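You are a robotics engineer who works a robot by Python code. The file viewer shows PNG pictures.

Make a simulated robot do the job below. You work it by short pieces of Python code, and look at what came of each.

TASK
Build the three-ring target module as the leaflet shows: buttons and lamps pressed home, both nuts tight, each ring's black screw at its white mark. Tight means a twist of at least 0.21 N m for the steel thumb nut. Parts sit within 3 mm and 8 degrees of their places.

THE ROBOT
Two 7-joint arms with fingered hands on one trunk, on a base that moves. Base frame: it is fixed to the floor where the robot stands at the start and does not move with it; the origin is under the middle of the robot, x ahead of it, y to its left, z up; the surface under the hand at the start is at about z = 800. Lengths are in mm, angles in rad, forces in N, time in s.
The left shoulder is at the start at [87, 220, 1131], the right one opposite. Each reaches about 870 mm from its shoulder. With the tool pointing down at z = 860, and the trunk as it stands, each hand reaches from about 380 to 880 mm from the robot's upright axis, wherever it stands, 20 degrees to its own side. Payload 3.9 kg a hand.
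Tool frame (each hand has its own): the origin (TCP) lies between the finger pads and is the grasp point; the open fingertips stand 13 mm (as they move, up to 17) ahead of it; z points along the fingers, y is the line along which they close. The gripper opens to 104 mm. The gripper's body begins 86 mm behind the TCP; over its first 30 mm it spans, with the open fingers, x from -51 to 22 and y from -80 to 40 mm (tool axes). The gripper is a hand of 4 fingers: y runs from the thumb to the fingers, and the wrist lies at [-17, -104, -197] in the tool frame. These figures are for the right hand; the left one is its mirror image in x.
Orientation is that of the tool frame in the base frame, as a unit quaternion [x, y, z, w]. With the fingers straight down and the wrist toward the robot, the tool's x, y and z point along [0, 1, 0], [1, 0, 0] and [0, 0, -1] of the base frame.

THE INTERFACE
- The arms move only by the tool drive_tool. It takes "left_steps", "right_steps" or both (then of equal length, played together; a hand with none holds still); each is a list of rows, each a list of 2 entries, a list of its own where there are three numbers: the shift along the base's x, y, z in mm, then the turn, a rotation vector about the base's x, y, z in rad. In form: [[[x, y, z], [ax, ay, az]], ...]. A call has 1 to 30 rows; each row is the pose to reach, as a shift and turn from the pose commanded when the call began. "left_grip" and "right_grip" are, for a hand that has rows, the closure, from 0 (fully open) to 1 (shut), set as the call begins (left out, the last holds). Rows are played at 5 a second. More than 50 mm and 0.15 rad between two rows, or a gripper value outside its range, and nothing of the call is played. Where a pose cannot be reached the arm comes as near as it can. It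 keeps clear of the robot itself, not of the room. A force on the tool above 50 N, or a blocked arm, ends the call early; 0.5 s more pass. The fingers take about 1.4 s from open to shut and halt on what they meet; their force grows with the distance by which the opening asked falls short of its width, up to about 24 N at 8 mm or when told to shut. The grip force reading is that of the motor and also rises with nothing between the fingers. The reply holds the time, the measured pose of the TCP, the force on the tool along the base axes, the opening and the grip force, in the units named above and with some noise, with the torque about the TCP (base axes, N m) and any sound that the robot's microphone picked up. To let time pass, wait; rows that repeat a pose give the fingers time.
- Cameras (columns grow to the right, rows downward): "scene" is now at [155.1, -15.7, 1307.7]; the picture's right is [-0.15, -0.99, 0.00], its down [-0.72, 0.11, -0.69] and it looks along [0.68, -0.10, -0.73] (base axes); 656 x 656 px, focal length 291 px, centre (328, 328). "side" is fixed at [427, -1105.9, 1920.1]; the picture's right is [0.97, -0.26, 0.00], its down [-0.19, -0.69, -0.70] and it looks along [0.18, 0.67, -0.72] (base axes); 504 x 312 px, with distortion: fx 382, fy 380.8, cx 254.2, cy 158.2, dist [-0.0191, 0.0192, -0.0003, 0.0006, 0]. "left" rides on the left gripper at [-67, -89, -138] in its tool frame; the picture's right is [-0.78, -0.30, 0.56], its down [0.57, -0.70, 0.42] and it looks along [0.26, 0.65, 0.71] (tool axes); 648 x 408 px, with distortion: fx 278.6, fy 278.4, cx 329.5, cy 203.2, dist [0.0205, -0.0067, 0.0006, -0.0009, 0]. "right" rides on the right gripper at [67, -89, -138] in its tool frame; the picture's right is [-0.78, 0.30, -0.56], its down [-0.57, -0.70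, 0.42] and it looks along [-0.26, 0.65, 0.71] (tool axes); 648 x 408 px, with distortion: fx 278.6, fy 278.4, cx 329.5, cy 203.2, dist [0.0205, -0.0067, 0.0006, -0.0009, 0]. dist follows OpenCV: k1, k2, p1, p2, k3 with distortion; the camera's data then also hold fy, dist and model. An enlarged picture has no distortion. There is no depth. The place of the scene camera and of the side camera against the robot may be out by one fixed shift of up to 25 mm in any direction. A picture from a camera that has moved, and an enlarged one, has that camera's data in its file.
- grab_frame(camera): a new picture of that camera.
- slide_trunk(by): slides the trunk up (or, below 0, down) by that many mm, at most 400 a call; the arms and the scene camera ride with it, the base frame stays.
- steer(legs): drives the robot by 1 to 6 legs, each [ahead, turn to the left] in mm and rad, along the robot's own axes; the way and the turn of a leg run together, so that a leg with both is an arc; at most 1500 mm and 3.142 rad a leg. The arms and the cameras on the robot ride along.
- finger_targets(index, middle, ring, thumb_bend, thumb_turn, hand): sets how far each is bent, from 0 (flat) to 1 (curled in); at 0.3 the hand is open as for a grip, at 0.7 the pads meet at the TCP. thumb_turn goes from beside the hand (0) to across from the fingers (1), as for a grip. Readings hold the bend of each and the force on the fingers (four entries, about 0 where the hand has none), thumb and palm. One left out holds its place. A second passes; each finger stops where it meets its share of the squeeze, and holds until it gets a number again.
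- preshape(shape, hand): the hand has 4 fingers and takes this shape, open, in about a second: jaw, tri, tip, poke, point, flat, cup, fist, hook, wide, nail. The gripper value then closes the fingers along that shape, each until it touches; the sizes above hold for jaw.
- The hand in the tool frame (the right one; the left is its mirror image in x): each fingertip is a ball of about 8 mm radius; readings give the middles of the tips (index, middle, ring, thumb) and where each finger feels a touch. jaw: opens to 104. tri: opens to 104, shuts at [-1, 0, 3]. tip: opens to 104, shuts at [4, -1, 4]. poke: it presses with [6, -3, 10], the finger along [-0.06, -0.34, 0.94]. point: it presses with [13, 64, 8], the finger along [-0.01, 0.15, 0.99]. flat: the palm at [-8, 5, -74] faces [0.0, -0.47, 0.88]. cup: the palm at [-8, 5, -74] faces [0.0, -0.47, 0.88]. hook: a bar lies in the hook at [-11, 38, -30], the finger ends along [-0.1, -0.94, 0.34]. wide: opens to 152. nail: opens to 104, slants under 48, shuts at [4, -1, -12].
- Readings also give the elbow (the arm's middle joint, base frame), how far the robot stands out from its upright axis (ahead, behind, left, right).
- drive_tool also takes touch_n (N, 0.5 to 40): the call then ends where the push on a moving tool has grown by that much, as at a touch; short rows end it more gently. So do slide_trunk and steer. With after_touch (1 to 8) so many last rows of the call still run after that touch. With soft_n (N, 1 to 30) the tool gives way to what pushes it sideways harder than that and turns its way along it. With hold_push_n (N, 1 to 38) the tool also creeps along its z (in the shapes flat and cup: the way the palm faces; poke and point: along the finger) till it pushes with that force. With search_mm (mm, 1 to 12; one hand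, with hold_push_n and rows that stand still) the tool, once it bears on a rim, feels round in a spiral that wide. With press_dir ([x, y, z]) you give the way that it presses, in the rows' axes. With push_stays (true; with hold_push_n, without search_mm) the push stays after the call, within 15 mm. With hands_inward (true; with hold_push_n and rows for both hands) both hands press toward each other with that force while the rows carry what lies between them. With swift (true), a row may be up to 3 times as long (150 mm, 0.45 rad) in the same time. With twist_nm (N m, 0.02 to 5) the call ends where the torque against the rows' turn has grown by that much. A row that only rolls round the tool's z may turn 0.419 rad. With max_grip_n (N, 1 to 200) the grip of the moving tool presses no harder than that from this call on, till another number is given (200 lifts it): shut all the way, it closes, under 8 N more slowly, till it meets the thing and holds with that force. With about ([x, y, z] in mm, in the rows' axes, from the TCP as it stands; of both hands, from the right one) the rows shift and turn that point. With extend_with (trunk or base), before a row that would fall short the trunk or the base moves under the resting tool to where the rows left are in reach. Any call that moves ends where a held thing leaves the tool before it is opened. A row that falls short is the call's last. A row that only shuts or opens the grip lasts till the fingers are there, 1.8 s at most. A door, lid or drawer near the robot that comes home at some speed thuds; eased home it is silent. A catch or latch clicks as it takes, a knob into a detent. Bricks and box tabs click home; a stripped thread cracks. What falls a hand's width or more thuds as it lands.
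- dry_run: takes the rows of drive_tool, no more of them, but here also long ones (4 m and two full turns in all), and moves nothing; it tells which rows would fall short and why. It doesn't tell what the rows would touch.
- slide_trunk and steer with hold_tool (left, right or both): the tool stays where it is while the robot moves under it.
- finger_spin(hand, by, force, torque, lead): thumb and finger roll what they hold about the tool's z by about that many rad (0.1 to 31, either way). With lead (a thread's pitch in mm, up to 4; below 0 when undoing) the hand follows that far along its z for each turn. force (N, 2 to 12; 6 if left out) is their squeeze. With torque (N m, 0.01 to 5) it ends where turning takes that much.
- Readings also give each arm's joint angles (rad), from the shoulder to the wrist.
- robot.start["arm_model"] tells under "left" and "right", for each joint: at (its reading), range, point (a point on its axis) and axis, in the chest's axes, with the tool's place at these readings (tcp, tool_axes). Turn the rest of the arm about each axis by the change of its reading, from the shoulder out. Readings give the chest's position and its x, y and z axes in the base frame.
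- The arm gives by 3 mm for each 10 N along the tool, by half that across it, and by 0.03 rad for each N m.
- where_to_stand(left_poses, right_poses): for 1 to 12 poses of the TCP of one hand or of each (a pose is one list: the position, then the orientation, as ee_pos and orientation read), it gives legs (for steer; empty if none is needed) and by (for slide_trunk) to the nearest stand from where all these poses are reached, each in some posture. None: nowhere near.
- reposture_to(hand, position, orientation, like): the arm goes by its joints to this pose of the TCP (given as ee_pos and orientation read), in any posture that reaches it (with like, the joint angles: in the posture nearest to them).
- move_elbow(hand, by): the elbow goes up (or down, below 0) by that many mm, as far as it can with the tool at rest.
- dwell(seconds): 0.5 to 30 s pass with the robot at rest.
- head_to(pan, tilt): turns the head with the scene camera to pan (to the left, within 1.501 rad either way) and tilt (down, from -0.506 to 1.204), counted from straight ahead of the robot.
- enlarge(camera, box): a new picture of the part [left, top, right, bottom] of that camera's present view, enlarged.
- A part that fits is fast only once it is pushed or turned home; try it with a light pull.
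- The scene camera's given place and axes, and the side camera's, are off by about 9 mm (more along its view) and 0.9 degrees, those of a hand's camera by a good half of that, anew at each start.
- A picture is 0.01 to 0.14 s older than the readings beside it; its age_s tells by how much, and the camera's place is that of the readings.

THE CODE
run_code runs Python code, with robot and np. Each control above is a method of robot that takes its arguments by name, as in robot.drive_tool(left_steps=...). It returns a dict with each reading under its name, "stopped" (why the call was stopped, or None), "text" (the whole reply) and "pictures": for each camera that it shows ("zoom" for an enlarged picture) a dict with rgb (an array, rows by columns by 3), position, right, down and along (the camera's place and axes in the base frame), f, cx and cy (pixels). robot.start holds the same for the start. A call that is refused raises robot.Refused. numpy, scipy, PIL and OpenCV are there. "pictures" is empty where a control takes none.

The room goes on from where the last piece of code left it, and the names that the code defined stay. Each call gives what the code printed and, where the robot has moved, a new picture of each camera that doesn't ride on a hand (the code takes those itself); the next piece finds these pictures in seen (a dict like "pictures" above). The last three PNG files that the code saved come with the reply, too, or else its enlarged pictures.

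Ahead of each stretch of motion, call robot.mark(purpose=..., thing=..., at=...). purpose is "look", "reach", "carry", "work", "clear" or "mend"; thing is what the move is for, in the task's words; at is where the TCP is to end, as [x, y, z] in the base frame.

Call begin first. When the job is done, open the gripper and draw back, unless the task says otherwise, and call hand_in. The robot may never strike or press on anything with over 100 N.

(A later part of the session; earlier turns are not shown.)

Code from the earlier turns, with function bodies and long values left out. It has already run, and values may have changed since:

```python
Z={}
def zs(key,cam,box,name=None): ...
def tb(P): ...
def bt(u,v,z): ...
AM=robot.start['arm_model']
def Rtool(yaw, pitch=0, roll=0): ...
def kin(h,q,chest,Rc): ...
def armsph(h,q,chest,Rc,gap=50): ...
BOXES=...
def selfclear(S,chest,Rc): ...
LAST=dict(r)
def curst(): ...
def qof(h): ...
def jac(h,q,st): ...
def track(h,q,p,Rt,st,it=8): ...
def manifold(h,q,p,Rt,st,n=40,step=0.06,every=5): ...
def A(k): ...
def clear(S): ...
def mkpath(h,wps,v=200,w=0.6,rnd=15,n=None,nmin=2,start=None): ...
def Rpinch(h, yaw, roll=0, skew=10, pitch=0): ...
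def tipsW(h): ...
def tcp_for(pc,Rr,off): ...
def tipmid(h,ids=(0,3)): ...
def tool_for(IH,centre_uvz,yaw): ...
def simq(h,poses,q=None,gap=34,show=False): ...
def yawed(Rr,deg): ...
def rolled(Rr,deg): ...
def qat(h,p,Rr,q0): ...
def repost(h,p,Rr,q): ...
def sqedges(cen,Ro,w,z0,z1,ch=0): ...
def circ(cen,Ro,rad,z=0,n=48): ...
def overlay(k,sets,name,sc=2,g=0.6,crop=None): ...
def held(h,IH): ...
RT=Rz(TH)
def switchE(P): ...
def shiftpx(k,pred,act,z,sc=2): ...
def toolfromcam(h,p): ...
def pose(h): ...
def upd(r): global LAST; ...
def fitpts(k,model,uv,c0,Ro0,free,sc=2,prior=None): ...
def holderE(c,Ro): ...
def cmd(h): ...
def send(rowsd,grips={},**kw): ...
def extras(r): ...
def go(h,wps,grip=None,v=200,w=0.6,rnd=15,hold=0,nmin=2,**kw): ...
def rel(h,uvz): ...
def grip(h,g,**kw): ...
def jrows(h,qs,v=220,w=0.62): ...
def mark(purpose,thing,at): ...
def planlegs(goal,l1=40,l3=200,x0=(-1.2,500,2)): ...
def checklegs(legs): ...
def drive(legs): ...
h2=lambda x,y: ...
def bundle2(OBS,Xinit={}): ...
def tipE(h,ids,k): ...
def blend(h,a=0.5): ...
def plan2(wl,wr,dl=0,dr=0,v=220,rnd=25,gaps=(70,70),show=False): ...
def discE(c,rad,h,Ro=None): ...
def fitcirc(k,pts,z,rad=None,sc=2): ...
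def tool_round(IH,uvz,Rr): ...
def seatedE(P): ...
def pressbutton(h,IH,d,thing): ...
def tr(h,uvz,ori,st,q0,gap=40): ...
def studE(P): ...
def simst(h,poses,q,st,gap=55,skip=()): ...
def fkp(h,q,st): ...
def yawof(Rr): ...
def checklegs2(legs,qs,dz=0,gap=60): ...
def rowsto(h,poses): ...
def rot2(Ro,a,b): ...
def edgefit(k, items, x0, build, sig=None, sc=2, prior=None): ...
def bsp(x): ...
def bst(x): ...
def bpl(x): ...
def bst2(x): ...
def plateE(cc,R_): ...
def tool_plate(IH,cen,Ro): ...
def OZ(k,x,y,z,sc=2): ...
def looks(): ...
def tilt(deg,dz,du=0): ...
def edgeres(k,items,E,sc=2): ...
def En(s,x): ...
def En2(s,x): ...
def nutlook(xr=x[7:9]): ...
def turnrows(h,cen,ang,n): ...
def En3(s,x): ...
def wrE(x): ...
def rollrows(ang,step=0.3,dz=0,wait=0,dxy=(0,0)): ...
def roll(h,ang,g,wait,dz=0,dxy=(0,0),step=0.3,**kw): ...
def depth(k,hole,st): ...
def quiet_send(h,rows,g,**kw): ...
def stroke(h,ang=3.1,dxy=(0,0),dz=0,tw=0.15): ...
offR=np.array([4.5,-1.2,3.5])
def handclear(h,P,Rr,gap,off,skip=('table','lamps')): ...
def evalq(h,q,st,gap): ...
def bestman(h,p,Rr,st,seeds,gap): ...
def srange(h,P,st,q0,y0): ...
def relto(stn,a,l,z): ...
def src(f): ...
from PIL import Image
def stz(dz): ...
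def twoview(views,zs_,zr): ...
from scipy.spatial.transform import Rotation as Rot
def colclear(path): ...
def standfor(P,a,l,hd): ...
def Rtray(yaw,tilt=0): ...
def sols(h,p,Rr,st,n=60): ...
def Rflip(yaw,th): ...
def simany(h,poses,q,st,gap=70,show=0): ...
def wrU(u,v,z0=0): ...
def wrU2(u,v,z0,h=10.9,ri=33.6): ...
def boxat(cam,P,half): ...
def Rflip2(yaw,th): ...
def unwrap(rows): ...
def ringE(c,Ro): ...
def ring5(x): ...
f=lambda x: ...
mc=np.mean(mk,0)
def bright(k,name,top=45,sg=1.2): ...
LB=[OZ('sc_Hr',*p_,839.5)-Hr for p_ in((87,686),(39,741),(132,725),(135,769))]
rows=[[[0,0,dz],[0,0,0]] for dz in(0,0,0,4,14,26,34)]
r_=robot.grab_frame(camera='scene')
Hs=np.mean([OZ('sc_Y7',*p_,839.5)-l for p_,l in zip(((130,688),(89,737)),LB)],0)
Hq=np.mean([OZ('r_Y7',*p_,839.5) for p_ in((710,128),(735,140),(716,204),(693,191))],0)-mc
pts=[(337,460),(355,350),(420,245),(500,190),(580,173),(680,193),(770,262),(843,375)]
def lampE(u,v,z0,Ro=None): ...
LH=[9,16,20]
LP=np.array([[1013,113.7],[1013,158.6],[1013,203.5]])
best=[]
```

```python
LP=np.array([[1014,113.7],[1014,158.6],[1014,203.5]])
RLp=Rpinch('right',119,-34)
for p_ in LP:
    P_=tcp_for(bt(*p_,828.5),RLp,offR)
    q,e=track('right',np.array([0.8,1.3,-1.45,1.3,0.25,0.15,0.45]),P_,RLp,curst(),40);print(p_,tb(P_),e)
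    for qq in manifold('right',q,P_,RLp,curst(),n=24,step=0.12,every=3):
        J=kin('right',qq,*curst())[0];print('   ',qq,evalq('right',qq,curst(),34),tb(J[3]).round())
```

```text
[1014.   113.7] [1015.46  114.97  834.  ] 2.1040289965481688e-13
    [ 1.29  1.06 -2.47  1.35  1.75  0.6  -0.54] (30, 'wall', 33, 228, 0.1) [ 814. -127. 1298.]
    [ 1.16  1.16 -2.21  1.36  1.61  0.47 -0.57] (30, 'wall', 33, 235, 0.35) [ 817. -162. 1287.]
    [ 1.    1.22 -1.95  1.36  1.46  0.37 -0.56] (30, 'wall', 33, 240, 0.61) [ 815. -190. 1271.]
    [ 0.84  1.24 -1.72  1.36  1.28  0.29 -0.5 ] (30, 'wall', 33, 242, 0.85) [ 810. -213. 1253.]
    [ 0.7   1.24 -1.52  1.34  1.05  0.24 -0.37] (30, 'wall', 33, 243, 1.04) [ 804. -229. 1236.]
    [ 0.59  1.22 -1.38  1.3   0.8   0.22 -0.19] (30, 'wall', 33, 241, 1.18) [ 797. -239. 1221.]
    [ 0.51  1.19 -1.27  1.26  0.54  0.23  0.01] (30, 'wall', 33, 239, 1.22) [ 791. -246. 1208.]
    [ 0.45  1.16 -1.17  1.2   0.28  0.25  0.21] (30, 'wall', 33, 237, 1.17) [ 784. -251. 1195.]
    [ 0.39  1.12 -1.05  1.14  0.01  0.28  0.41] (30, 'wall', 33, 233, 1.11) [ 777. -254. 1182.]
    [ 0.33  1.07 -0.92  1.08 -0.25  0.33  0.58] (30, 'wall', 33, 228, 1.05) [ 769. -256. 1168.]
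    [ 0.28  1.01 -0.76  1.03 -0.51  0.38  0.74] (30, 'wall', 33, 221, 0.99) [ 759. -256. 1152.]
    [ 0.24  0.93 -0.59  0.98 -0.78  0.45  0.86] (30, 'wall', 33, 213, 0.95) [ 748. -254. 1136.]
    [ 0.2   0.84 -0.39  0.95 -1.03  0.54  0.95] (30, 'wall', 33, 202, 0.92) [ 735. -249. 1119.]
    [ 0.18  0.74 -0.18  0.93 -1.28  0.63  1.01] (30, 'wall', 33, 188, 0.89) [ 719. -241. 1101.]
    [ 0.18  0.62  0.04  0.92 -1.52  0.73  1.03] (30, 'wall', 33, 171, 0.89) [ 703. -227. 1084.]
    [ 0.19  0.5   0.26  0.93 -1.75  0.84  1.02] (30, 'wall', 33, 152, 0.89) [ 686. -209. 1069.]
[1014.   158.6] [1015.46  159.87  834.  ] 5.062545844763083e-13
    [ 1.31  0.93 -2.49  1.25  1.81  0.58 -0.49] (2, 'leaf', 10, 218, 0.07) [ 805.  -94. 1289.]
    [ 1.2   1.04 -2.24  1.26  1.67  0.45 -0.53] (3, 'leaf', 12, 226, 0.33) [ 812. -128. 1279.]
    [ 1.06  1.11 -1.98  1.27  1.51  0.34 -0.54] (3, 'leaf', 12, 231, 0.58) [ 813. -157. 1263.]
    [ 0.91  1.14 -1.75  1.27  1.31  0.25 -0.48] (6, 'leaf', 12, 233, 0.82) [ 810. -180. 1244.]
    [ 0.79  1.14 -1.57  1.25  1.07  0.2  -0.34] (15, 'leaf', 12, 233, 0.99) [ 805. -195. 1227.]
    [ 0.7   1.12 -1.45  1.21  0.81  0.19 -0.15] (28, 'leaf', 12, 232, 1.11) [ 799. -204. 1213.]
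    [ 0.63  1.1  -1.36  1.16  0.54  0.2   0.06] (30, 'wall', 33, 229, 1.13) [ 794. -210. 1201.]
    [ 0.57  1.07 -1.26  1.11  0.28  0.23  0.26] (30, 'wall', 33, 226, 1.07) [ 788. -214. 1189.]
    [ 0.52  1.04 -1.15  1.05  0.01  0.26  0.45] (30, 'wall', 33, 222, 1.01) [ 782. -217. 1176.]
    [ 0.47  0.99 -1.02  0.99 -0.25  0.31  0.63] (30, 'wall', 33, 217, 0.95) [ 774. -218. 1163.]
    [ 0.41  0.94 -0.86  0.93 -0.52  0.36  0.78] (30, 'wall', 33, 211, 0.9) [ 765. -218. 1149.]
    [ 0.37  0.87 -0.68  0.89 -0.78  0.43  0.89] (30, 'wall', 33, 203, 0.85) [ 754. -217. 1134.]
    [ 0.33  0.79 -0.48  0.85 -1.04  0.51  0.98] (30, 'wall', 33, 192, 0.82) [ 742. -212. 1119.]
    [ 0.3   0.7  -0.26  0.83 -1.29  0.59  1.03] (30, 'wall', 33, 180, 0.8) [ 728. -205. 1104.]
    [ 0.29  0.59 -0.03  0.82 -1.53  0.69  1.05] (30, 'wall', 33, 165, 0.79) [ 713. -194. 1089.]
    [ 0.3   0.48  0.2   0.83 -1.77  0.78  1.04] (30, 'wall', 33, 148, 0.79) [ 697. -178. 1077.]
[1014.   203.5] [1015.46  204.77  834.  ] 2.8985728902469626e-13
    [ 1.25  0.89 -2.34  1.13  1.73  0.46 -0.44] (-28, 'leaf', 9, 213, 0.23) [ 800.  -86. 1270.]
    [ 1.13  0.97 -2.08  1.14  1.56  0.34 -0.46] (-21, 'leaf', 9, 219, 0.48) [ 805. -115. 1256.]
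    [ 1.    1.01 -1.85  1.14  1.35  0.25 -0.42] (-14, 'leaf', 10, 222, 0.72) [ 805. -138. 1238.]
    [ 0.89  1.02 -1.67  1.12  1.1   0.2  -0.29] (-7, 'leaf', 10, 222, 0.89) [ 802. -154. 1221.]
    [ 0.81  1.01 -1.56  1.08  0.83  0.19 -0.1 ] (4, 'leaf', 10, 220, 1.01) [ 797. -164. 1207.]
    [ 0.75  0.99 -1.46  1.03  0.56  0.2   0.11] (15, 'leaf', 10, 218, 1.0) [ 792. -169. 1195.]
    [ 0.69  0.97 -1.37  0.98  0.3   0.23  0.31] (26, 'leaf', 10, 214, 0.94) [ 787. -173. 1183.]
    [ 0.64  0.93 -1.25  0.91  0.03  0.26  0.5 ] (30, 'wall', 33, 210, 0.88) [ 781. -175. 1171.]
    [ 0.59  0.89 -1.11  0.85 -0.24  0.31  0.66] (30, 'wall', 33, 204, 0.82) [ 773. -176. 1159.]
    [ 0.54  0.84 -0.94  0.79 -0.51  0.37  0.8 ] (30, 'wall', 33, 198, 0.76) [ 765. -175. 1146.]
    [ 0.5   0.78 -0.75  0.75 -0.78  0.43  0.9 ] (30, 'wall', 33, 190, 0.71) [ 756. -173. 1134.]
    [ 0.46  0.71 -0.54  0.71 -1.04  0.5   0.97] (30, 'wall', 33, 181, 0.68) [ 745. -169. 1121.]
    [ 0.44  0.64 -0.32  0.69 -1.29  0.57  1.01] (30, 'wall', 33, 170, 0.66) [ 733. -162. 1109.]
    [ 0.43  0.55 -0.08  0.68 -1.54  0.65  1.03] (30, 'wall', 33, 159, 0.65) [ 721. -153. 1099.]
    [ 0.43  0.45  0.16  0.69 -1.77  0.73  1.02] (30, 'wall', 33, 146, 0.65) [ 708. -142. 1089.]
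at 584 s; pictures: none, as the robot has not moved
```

```python
def track(h,q,p,Rt,st,it=8):
    q=q.copy();lo,hi=np.array(AM[h]['range']).T;mid=(lo+hi)/2;rg=(hi-lo)/2
    for i in range(it):
        Jm,pp,RR,J=jac(h,q,st);e=np.r_[p-pp,200*Rot.from_matrix(Rt@RR.T).as_rotvec()]
        w=np.ones(7);lam=400 if (i<2 and it<10) else 4
        for _ in range(3):
            Jw=Jm*w;dq=w*(Jw.T@np.linalg.solve(Jw@Jw.T+lam*np.eye(6),e))
            bad=((q+dq>hi)|(q+dq<lo))&(w>0)
            if not bad.any(): break
            w[bad]=0
        m=np.abs(dq).max()
        if m>0.35: dq*=0.35/m
        q=np.clip(q+dq,lo,hi)
    Jm,pp,RR,J=jac(h,q,st);e=np.r_[p-pp,200*Rot.from_matrix(Rt@RR.T).as_rotvec()]
    return q,np.linalg.norm(e)
BOXES['btn']=((537,15,700),(592,320,851));BOXES['nutL']=((505,363,700),(540,396,856));BOXES['nutR']=((507,-61,700),(540,-29,856))
def simrows(h,ps,gap,q=None,show=1,skip=('lamps',)):
    q=qof(h) if q is None else q;out=[]
    for i,(p_,R_) in enumerate(ps):
        q,e=track(h,q,p_,R_,curst(),6);S,J,_,_=armsph(h,q,*curst(),gap);D=clear(S);D['table'][16:]=1e3
        for k in skip: D.pop(k,None)
        k=min(D,key=lambda k:D[k].min());out.append((D[k].min(),k))
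        if show and i%show==0 or (show and i==len(ps)-1): print(q,'e%.0f'%e,tb(p_).round(),k,int(D[k].argmin()),round(D[k].min()),'own',round(selfclear(S[2:],*curst()).min()),'elb',tb(J[3]).round())
    return q,min(out)
def Pl(u,v,z,Rr): return tcp_for(bt(u,v,z),Rr,offR)
wps=[(bt(600,10,905),Rtool(132)),(bt(720,-70,925),Rpinch('right',128,-10)),(Pl(900,-75,935,Rpinch('right',122,-26)),Rpinch('right',122,-26)),(Pl(1005,-10,895,RLp),RLp),(Pl(1014,80,866,RLp),RLp),(Pl(*LP[0],858,RLp),RLp)]
rows,ps=mkpath('right',wps,v=220,rnd=25,start=cmd('right'))
q1,m=simrows('right',ps,30)
print(robot.dry_run(right_steps=rows)['text'][:100])
for v_ in(40.5,165.5,290.5):
    for yw in(119,140,160,180):
        Rr=Rpinch('right',yw,-34);P_=Pl(636,v_,852,Rr)
        b=bestman('right',P_,Rr,curst(),[qof('right')],30)
        print(v_,yw,handclear('right',bt(636,v_,852),Rr,15,offR,skip=('table','lamps','top','rail')),(b[0][0],b[0][1]) if b else None,tb(P_+Rr@[-17,-104,-197]).round(),tb(P_+Rr@[67,-89,-138]).round())
```

```text
[ 0.4   1.44 -1.2   2.17 -1.61  0.45  2.28] e0 [576.  32. 894.] btn 26 51 own 90 elb [ 790. -298. 1262.]
[ 0.34  1.57 -1.18  2.2  -1.44  0.38  2.11] e0 [600.  12. 903.] btn 29 61 own 106 elb [ 784. -320. 1293.]
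[ 0.18  1.72 -1.12  2.23 -1.13  0.26  1.77] e0 [633. -12. 910.] btn 29 70 own 131 elb [ 771. -342. 1330.]
[-0.28  1.85 -0.81  2.32 -0.37  0.11  0.97] e0 [667. -35. 916.] top 29 84 own 158 elb [ 755. -357. 1366.]
[-0.54  1.92 -0.55  2.3   0.05  0.12  0.6 ] e18 [702. -56. 922.] r3 26 64 own 191 elb [ 753. -352. 1384.]
[-0.07  2.01 -1.04  2.29  0.4   0.26  0.27] e24 [739. -69. 926.] r3 26 60 own 237 elb [ 750. -344. 1408.]
[ 0.25  2.08 -1.34  2.41  1.11  0.22 -0.46] e0 [780. -71. 930.] r3 26 68 own 217 elb [ 738. -349. 1427.]
[ 0.23  2.07 -1.32  2.32  1.05  0.29 -0.4 ] e0 [821. -72. 933.] r3 26 71 own 247 elb [ 740. -348. 1424.]
[ 0.23  2.05 -1.31  2.21  1.02  0.35 -0.36] e0 [862. -72. 937.] r3 26 73 own 254 elb [ 743. -348. 1418.]
[ 0.24  1.99 -1.29  2.1   1.    0.38 -0.34] e0 [902. -68. 936.] r3 29 75 own 258 elb [ 750. -348. 1404.]
[ 0.26  1.89 -1.27  1.98  0.99  0.36 -0.33] e0 [937. -51. 927.] leaf 27 74 own 264 elb [ 760. -346. 1378.]
[ 0.3   1.78 -1.26  1.85  0.95  0.34 -0.31] e0 [970. -31. 914.] leaf 27 71 own 268 elb [ 771. -339. 1346.]
[ 0.35  1.66 -1.26  1.71  0.9   0.32 -0.27] e0 [998.  -6. 901.] wall 33 47 own 268 elb [ 781. -327. 1316.]
[ 0.43  1.55 -1.28  1.61  0.86  0.27 -0.24] e0 [1010.   28.  889.] wall 33 36 own 265 elb [ 789. -309. 1289.]
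[ 0.51  1.44 -1.32  1.52  0.83  0.22 -0.21] e0 [1014.   67.  876.] wall 33 32 own 258 elb [ 796. -285. 1266.]
[ 0.58  1.35 -1.36  1.45  0.81  0.19 -0.18] e0 [1015.   99.  868.] wall 33 31 own 252 elb [ 800. -263. 1250.]
[ 0.62  1.3  -1.38  1.41  0.81  0.18 -0.17] e0 [1015.  115.  863.] wall 33 30 own 248 elb [ 801. -250. 1243.]
every row is in reach
right fingertips at the last pose, as now bent (base frame): [[1001.0, 16.0, 8
40.5 119 (17, 'btn', 13) ((16, 'btn', 29, 72, 0.12), array([ 1.07,  1.16, -2.44,  2.17, -0.9 , -1.1 ,  1.6 ])) [ 591. -104. 1020.] [548. -95. 926.]
40.5 140 (15, 'btn', 13) ((13, 'btn', 29, 124, 0.08), array([-0.2 ,  1.36, -0.69,  2.2 , -2.78,  0.14,  2.85])) [ 646. -111. 1020.] [ 602. -117.  926.]
40.5 160 (15, 'btn', 13) ((12, 'btn', 29, 107, 0.18), array([-0.19,  1.4 , -0.86,  2.33,  1.07, -0.13, -1.26])) [ 697.  -98. 1020.] [ 658. -120.  926.]
40.5 180 (18, 'btn', 13) ((13, 'btn', 29, 170, 0.18), array([ 1.21,  1.4 , -2.39,  2.18,  0.75,  0.36, -0.88])) [ 741.  -69. 1020.] [ 712. -102.  926.]
165.5 119 (17, 'btn', 13) ((16, 'btn', 29, 125, 0.17), array([ 1.31,  0.86, -2.4 ,  2.02, -0.53, -1.05,  1.66])) [ 591.   21. 1020.] [548.  30. 926.]
165.5 140 (15, 'btn', 13) ((13, 'btn', 29, 156, 0.26), array([ 0.25,  1.09, -0.93,  1.99, -2.6 ,  0.33,  2.74])) [ 646.   14. 1020.] [602.   8. 926.]
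165.5 160 (15, 'btn', 13) ((12, 'btn', 29, 140, 0.4), array([ 0.27,  1.14, -1.13,  2.11,  0.76, -0.25, -0.81])) [ 697.   27. 1020.] [658.   5. 926.]
165.5 180 (18, 'btn', 13) ((13, 'btn', 29, 198, 0.34), array([ 1.27,  1.11, -2.23,  1.98,  0.86,  0.31, -0.68])) [ 741.   56. 1020.] [712.  23. 926.]
290.5 119 (17, 'btn', 13) None [ 591.  146. 1020.] [548. 155. 926.]
290.5 140 (15, 'btn', 13) ((13, 'btn', 29, 200, 0.08), array([ 0.71,  0.85, -1.21,  1.66, -2.57,  0.36,  2.92])) [ 646.  139. 1020.] [602. 133. 926.]
290.5 160 (15, 'btn', 13) ((12, 'btn', 29, 206, 0.74), array([ 0.75,  0.9 , -1.46,  1.77,  0.68, -0.17, -0.47])) [ 697.  152. 1020.] [658. 130. 926.]
290.5 180 (18, 'btn', 13) ((13, 'btn', 29, 200, 0.29), array([ 1.42,  0.74, -2.27,  1.61,  0.95,  0.43, -0.43])) [ 741.  181. 1020.] [712. 148. 926.]
at 586 s; pictures: scene, side
```

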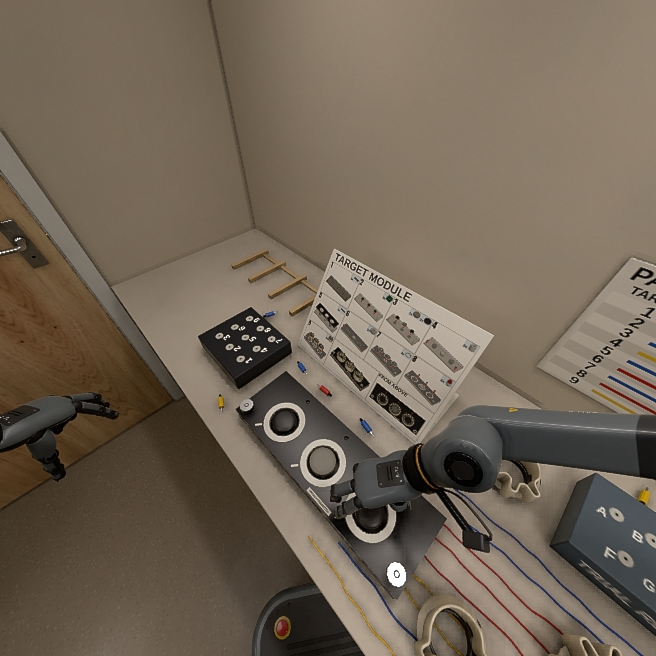

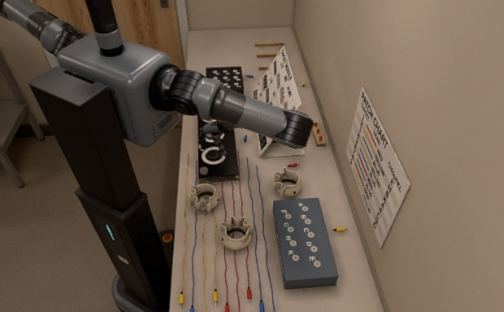

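```python
mark('reach','lamp',Pl(*LP[0],828.5,RLp))
c_=cmd('right');r=upd(robot.preshape(shape='tip',hand='right'));print(r['stopped'],r['right_finger_gap'],r['t'])
rows,ps=mkpath('right',wps,v=220,rnd=25,start=cmd('right'))
k_=12
d=robot.dry_run(right_steps=rows);print(d['text'][:50])
if 'every row' in d['text']:
    r=send({'right':rows},{'right':0.72},max_grip_n=200)
    print(LAST['right_fingertips'],tb(tipsW('right')))
    zs('r_L1','right',[235,190,365,320]);overlay('r_L1',[sum([list(lampE(*p_,816.5).values()) for p_ in LP],[]),tipE('right',[0,3],'r_L1')],'a.png',g=0.7)
    zs('sd_L1','side',boxat('side',bt(1014,130,860),28));overlay('sd_L1',[],'b.png',g=0.7)
```

```text
None 90.9 587.9
every row is in reach
right fingertips at the last
right t 593.4 stopped None tcp [1015.5   117.21  860.07] yaw 110.5 F [-0.2, -0.6, 0.6] T [0.0, 0.01, -0.03] gap 27.2 gf 0.1 [0.0, 0.0, 0.0, 0.0, 0.0, 0.1]
  q [ 0.24  0.99 -0.59  1.05 -0.82  0.45  0.96] ] arm wall 15 39 hand wall 17 28 own 221 elb [ 756. -262. 1154.]
  off cmd [ 0.04  2.24 -3.43] [-0.17  0.1  -0.12]
   stops so far : 1
[[9.2, 20.5, 3.2], [-10.5, -3.1, -46.5], [-30.2, -6.9, -54.0], [0.5, -23.5, 2.9]] [[1002.55  134.93  854.3 ]
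 [1002.26  104.45  904.15]
 [1015.67  103.7   920.84]
 [1024.73   95.95  855.16]]
side [321.17 129.31]
at 593 s; pictures: scene, side, a.png, b.png
```

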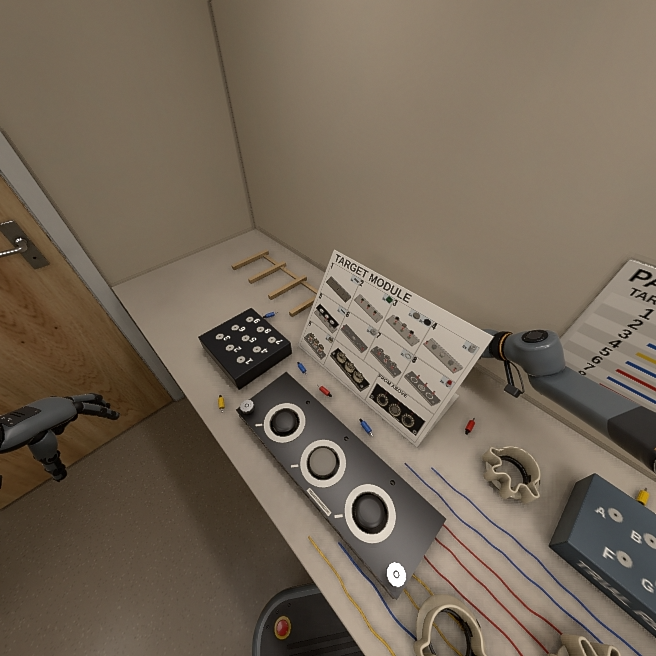

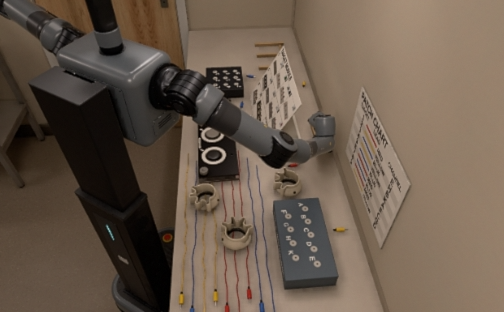

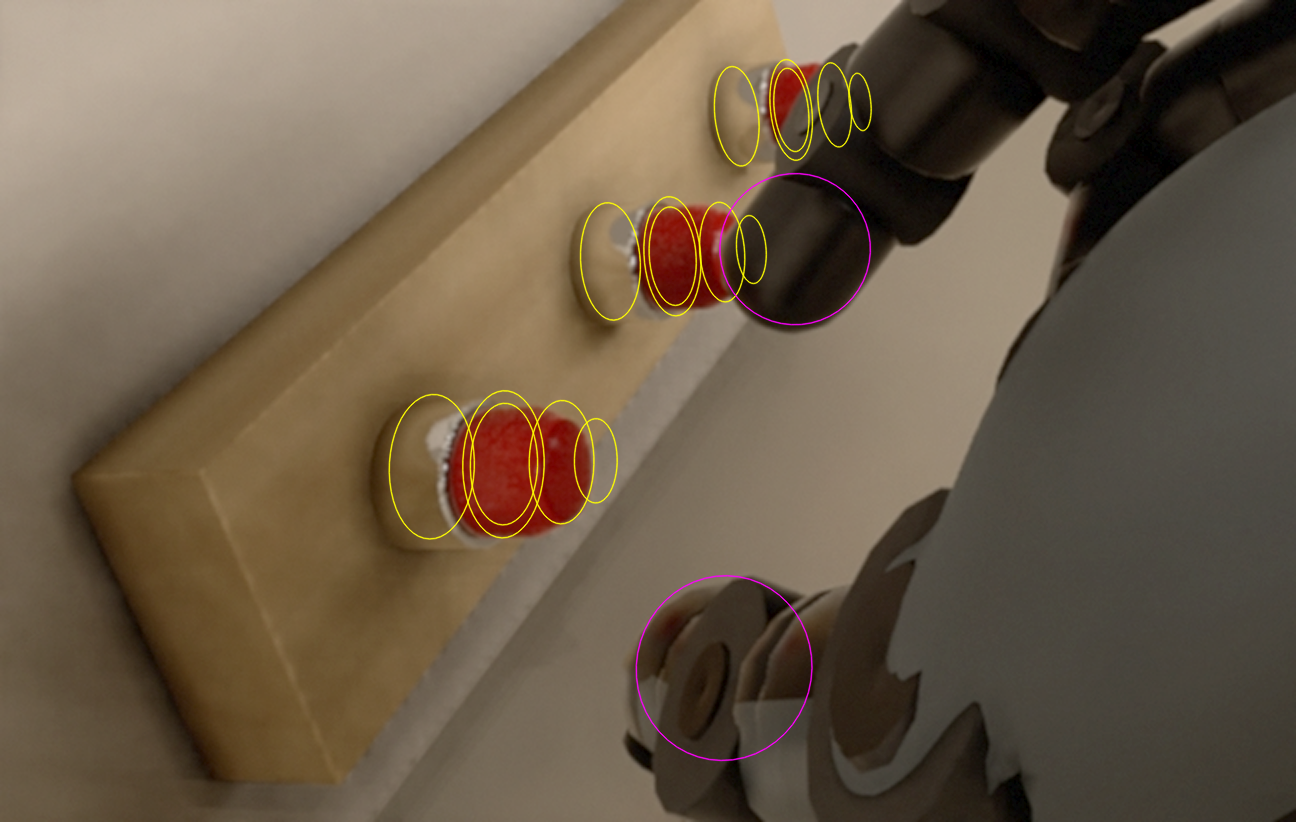

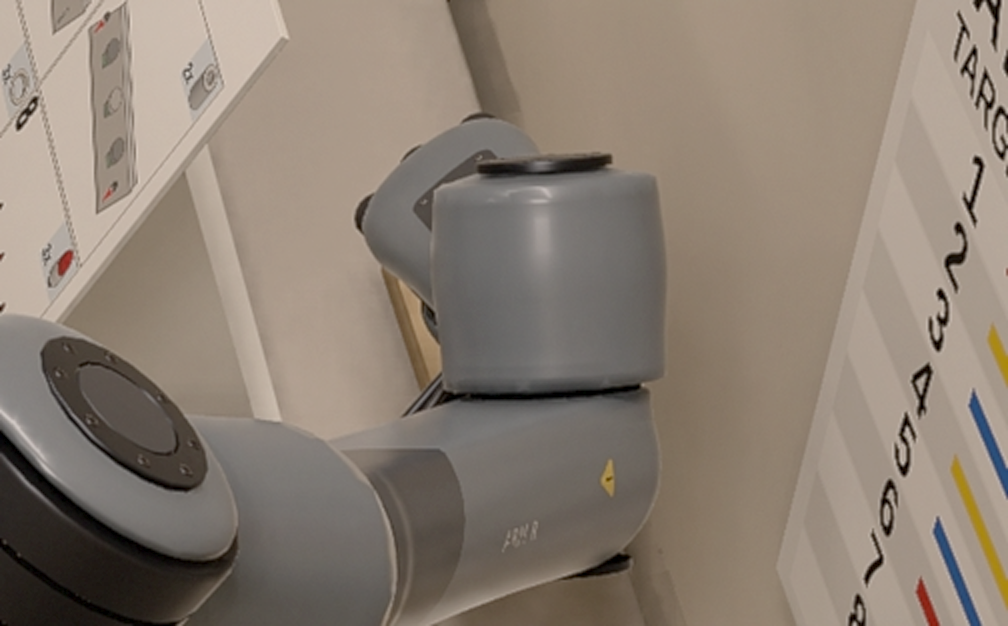

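```python
for top,bot in(((203,470),(73,478)),((345,780),(213,778))):
    B=OZ('r_L1',*bot,800);zz=np.arange(808,822,0.2);e=[np.linalg.norm(OZ('r_L1',*top,z)[:2]-B[:2]) for z in zz];print(B,zz[np.argmin(e)],min(e))
zs('r_L2','right',boxat('right',bt(1013,113,826),24));overlay('r_L2',[],'a.png',g=0.7)
```

```text
[995.77  86.37 800.  ] 815.4000000000017 0.3321271834989125
[1031.53   86.36  800.  ] 816.2000000000019 0.4220207834299017
right [276.99 262.47]
at 593 s; pictures: a.png
```

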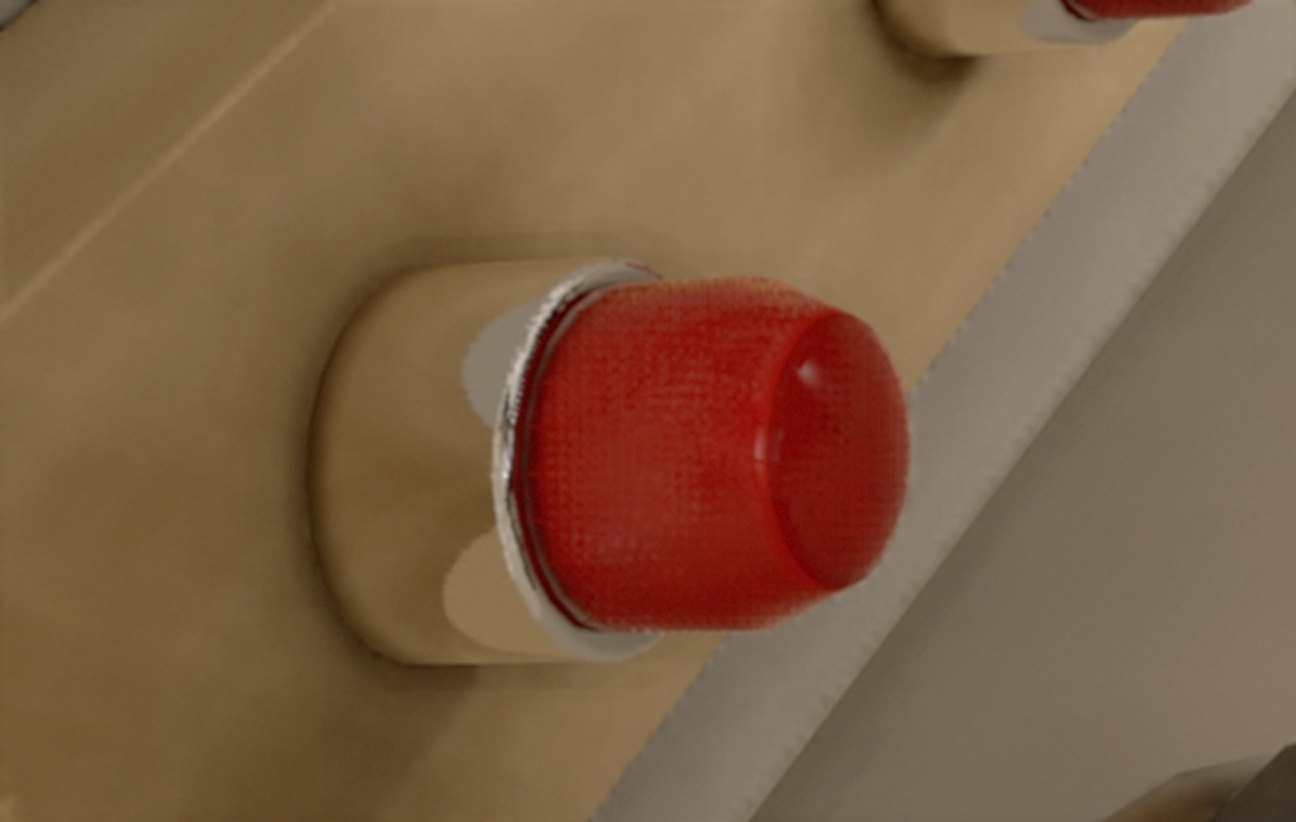

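```python
def lampF(x):
    c_=bt(x[0],x[1],815.8)
    return dict(b0=circ(c_,RT,x[2],0,64),b1=circ(c_,RT,x[2],x[3],64),d0=circ(c_,RT,x[4],x[3],64),d1=circ(c_,RT,x[4]*0.98,x[5],64),d2=circ(c_,RT,x[6],x[7],64))
it=[('b0',[(420,269),(360,310),(322,390),(310,480),(325,570),(360,635),(410,663)]),('b1',[(600,261),(545,300),(508,380),(493,470),(505,565),(545,630),(605,661)]),
    ('d0',[(620,286),(560,325),(528,400),(517,480),(530,560),(590,628)]),('d1',[(760,278),(755,629)]),('d2',[(835,310),(790,350),(768,450),(785,545),(835,590),(890,540),(908,450),(890,355)])]
xl=edgefit('r_L2',it,[1013,113,7.5,8,6.3,15,4.8,19],lampF,sig=[50]*5+[0.3,50,50]);print(xl)
overlay('r_L2',[list(lampF(xl).values())],'a.png',g=0.7)
```

```text
rms px 2.20
[1013.79  111.67    7.61    8.43    6.48   14.91    5.06   18.41]
at 593 s; pictures: a.png
```

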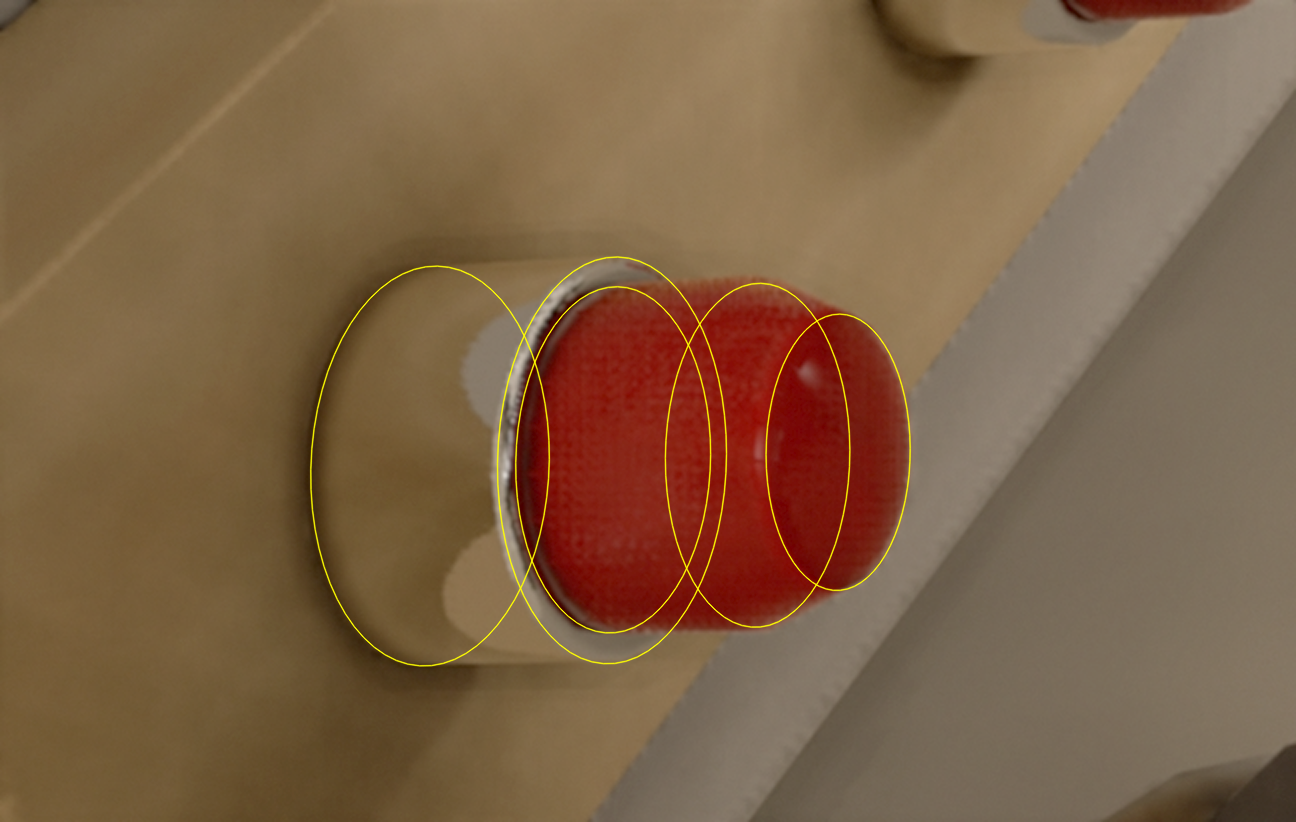

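```python
LH=[8.3,15,18.3]
def lampE(u,v,z0,Ro=None):
    Ro=RT if Ro is None else Ro;c_=bt(u,v,z0)
    return dict(b0=circ(c_,Ro,7.55,0,64),b1=circ(c_,Ro,7.55,8.35,64),d0=circ(c_,Ro,6.45,8.35,64),d1=circ(c_,Ro,6.35,14.9,64),d2=circ(c_,Ro,5.03,18.35,64))
blend('right',0.5)
L1=np.array([1013.8,112.4])
Pn=pose('right')[0]+bt(*L1,827.8)-tipmid('right')
r=go('right',[(Pn+[0,0,13],RLp),(Pn,RLp)],v=70,rnd=5,touch_n=2.5)
print(tb(tipsW('right'))[[0,3]],tb(tipmid('right')))
zs('r_L3','right',[275,215,355,295]);overlay('r_L3',[list(lampE(*L1,815.5).values()),tipE('right',[0,3],'r_L3')],'a.png',g=0.7)
```

```text
right t 595.1 stopped None tcp [1016.88  113.12  832.5 ] yaw 110.6 F [-0.8, 0.3, -0.4] T [-0.04, 0.02, 0.02] gap 27.2 gf 0.0 [0.0, 0.1, 0.1, 0.1, 0.1, 0.0]
  q [ 0.24  0.91 -0.57  0.96 -0.79  0.47  0.85] ] arm wall 15 39 hand lamps 13 6 own 210 elb [ 746. -251. 1136.]
  off cmd [ 1.22 -1.04 -0.64] [-0.25  0.1  -0.1 ]
   stops so far : 1
[[1003.92  130.83  826.7 ]
 [1026.12   91.87  827.62]] [1015.02  111.35  827.16]
at 595 s; pictures: scene, side, a.png
```

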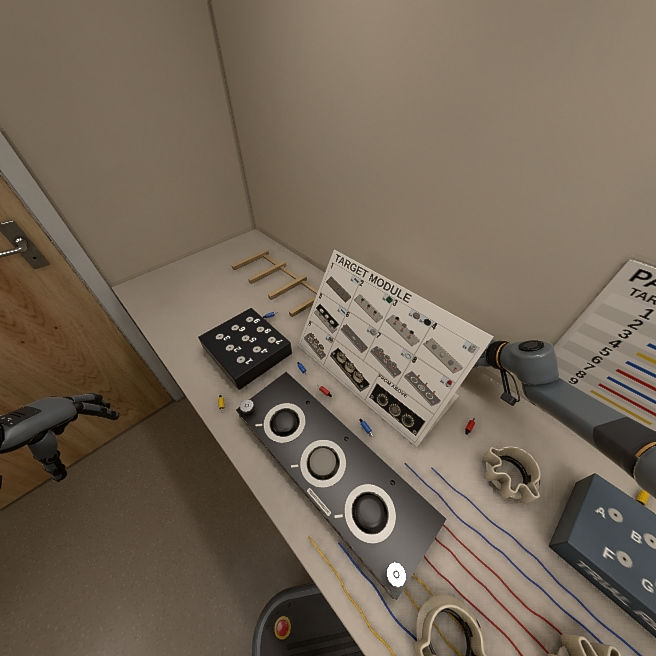

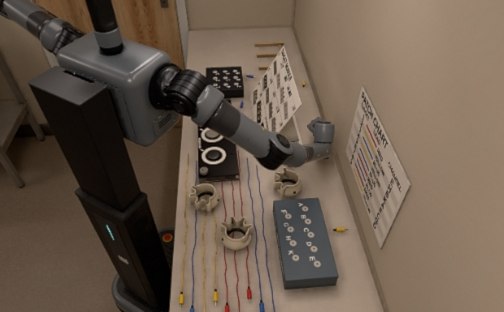

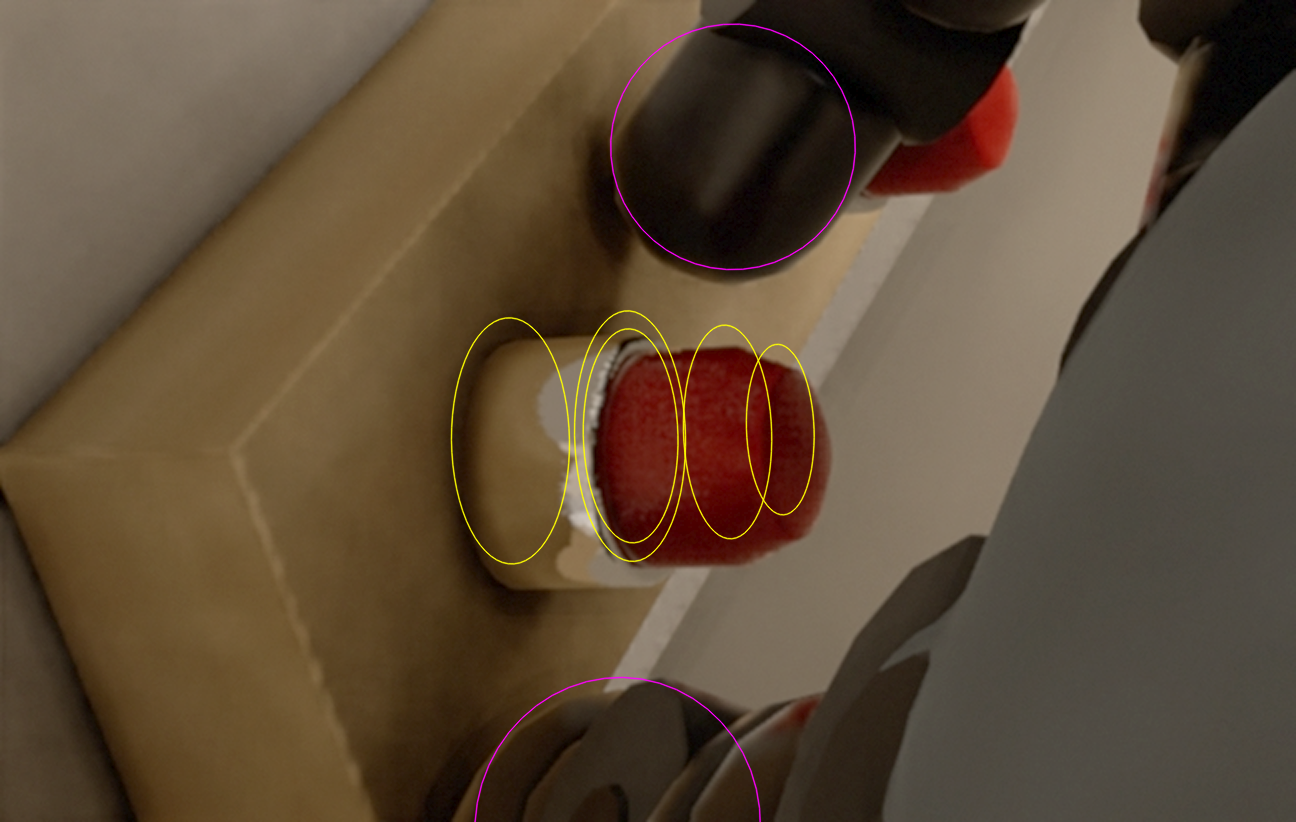

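```python
r=send({'right':[[[0,0,0.6],[0,0,0]]]*5},{'right':1},max_grip_n=8)
print(LAST['right_fingertips'],tb(tipsW('right'))[[0,3]],tb(tipmid('right')))
zs('r_L4','right',[275,215,355,295]);overlay('r_L4',[tipE('right',[0,3],'r_L4')],'a.png',g=0.7)
```

```text
right t 597.1 stopped None tcp [1016.78  113.3   832.72] yaw 110.6 F [-0.2, 0.4, 1.2] T [0.0, 0.0, 0.01] gap 9.2 gf 8.2 [7.3, 0.0, 0.1, 0.1, 7.4, 0.0]
  q [ 0.24  0.91 -0.57  0.96 -0.79  0.47  0.85] ] arm wall 15 40 hand lamps 13 6 own 210 elb [ 746. -251. 1136.]
  off cmd [ 1.12 -0.87 -1.02] [-0.24  0.09 -0.11]
   right_touch : [[7.0, 6.2, 5.4], None, None, [1.8, -7.2, 4.6]]
   stops so far : 1
[[7.6, 10.6, 4.1], [-11.2, -3.3, -54.6], [-29.8, -5.3, -63.0], [-0.9, -12.3, 2.8]] [[1009.    122.41  826.13]
 [1023.17  102.8   829.74]] [1016.09  112.6   827.94]
at 597 s; pictures: scene, side, a.png
```

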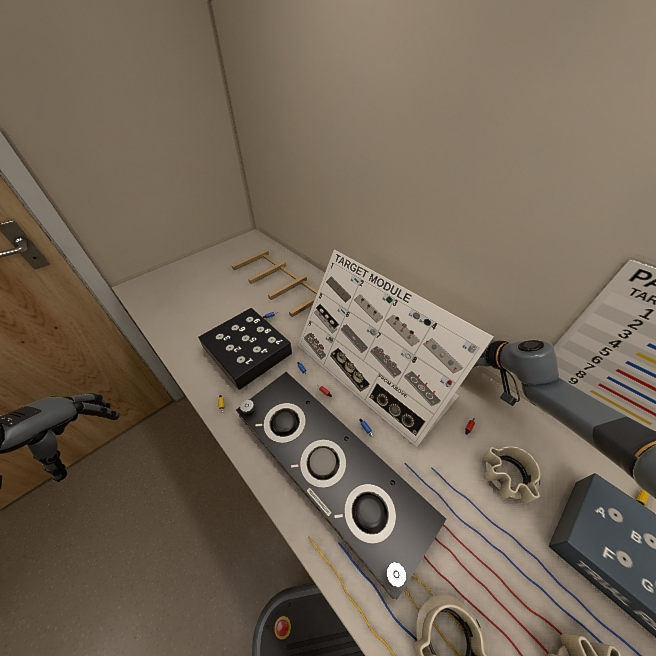

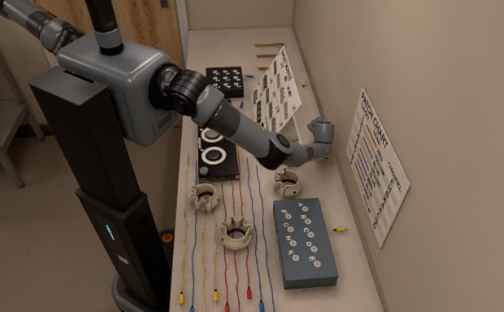

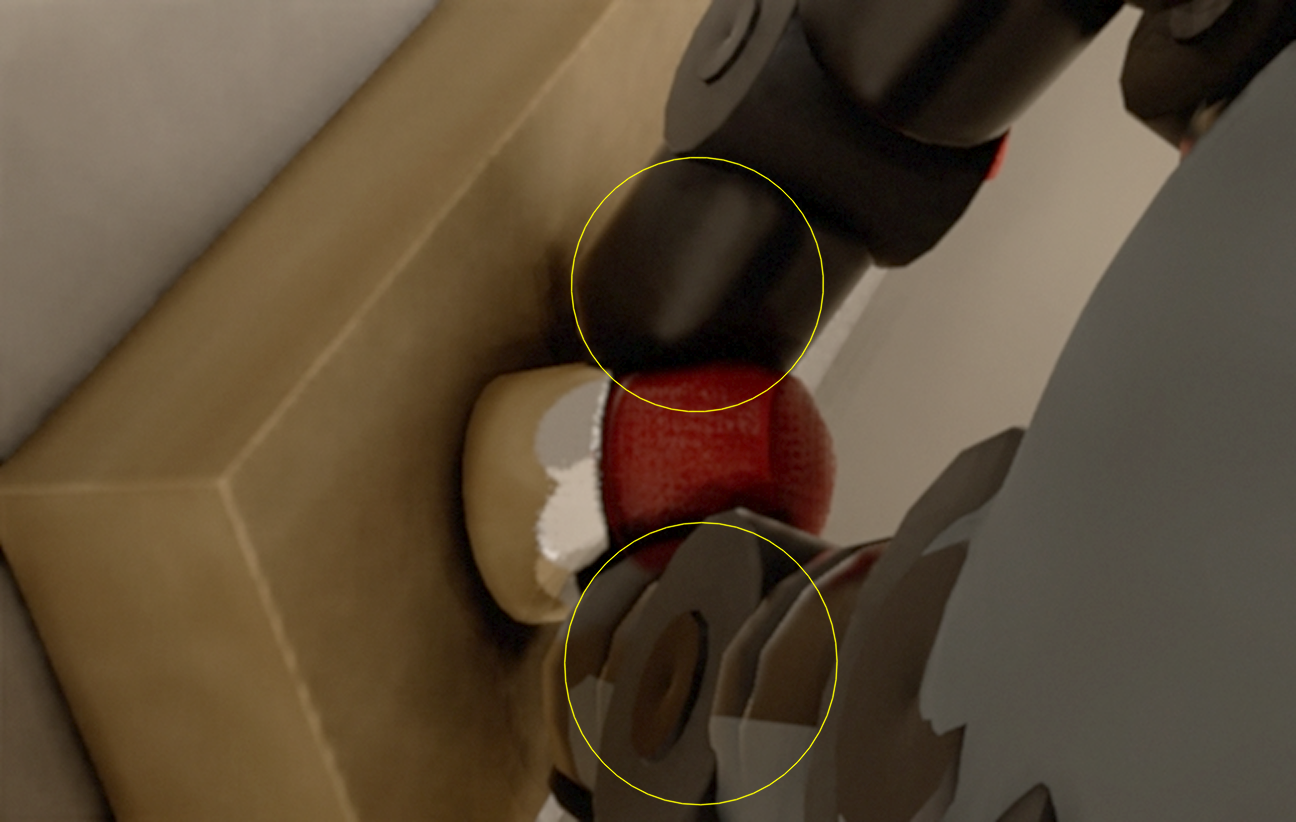

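```python
mark('carry','lamp',bt(636,290,855))
rows=[[[0,0,dz],[0,0,0]] for dz in(3,8,15,24,32,37)]
r=send({'right':rows})
print(LAST['right_fingertips'],tb(tipsW('right'))[[0,3]],tb(tipmid('right')))
zs('r_L5','right',[275,215,355,295]);overlay('r_L5',[tipE('right',[0,3],'r_L5')],'a.png',g=0.7)
zs('r_L5b','right',[215,180,365,330]);overlay('r_L5b',[],'b.png',g=0.7)
```

```text
right t 598.8 stopped None tcp [1017.19  113.87  870.12] yaw 110.6 F [0.1, 0.5, -0.9] T [-0.02, 0.01, -0.01] gap 10.1 gf 7.3 [6.6, 0.1, 0.0, 0.0, 7.1, 0.0]
  q [ 0.23  1.03 -0.59  1.09 -0.82  0.44  0.99] ] arm wall 15 39 hand wall 10 29 own 227 elb [ 759. -270. 1162.]
  off cmd [ 1.53 -0.3  -0.62] [-0.3   0.03 -0.07]
   right_touch : [[6.8, 5.8, 4.5], None, None, [2.0, -7.0, 4.3]]
   stops so far : 1
[[7.6, 10.6, 4.1], [-10.9, -2.2, -57.6], [-30.3, -4.9, -64.1], [-1.4, -12.0, 2.1]] [[1009.42  122.97  863.51]
 [1023.54  103.59  868.04]] [1016.48  113.28  865.77]
at 599 s; pictures: scene, side, a.png, b.png
```

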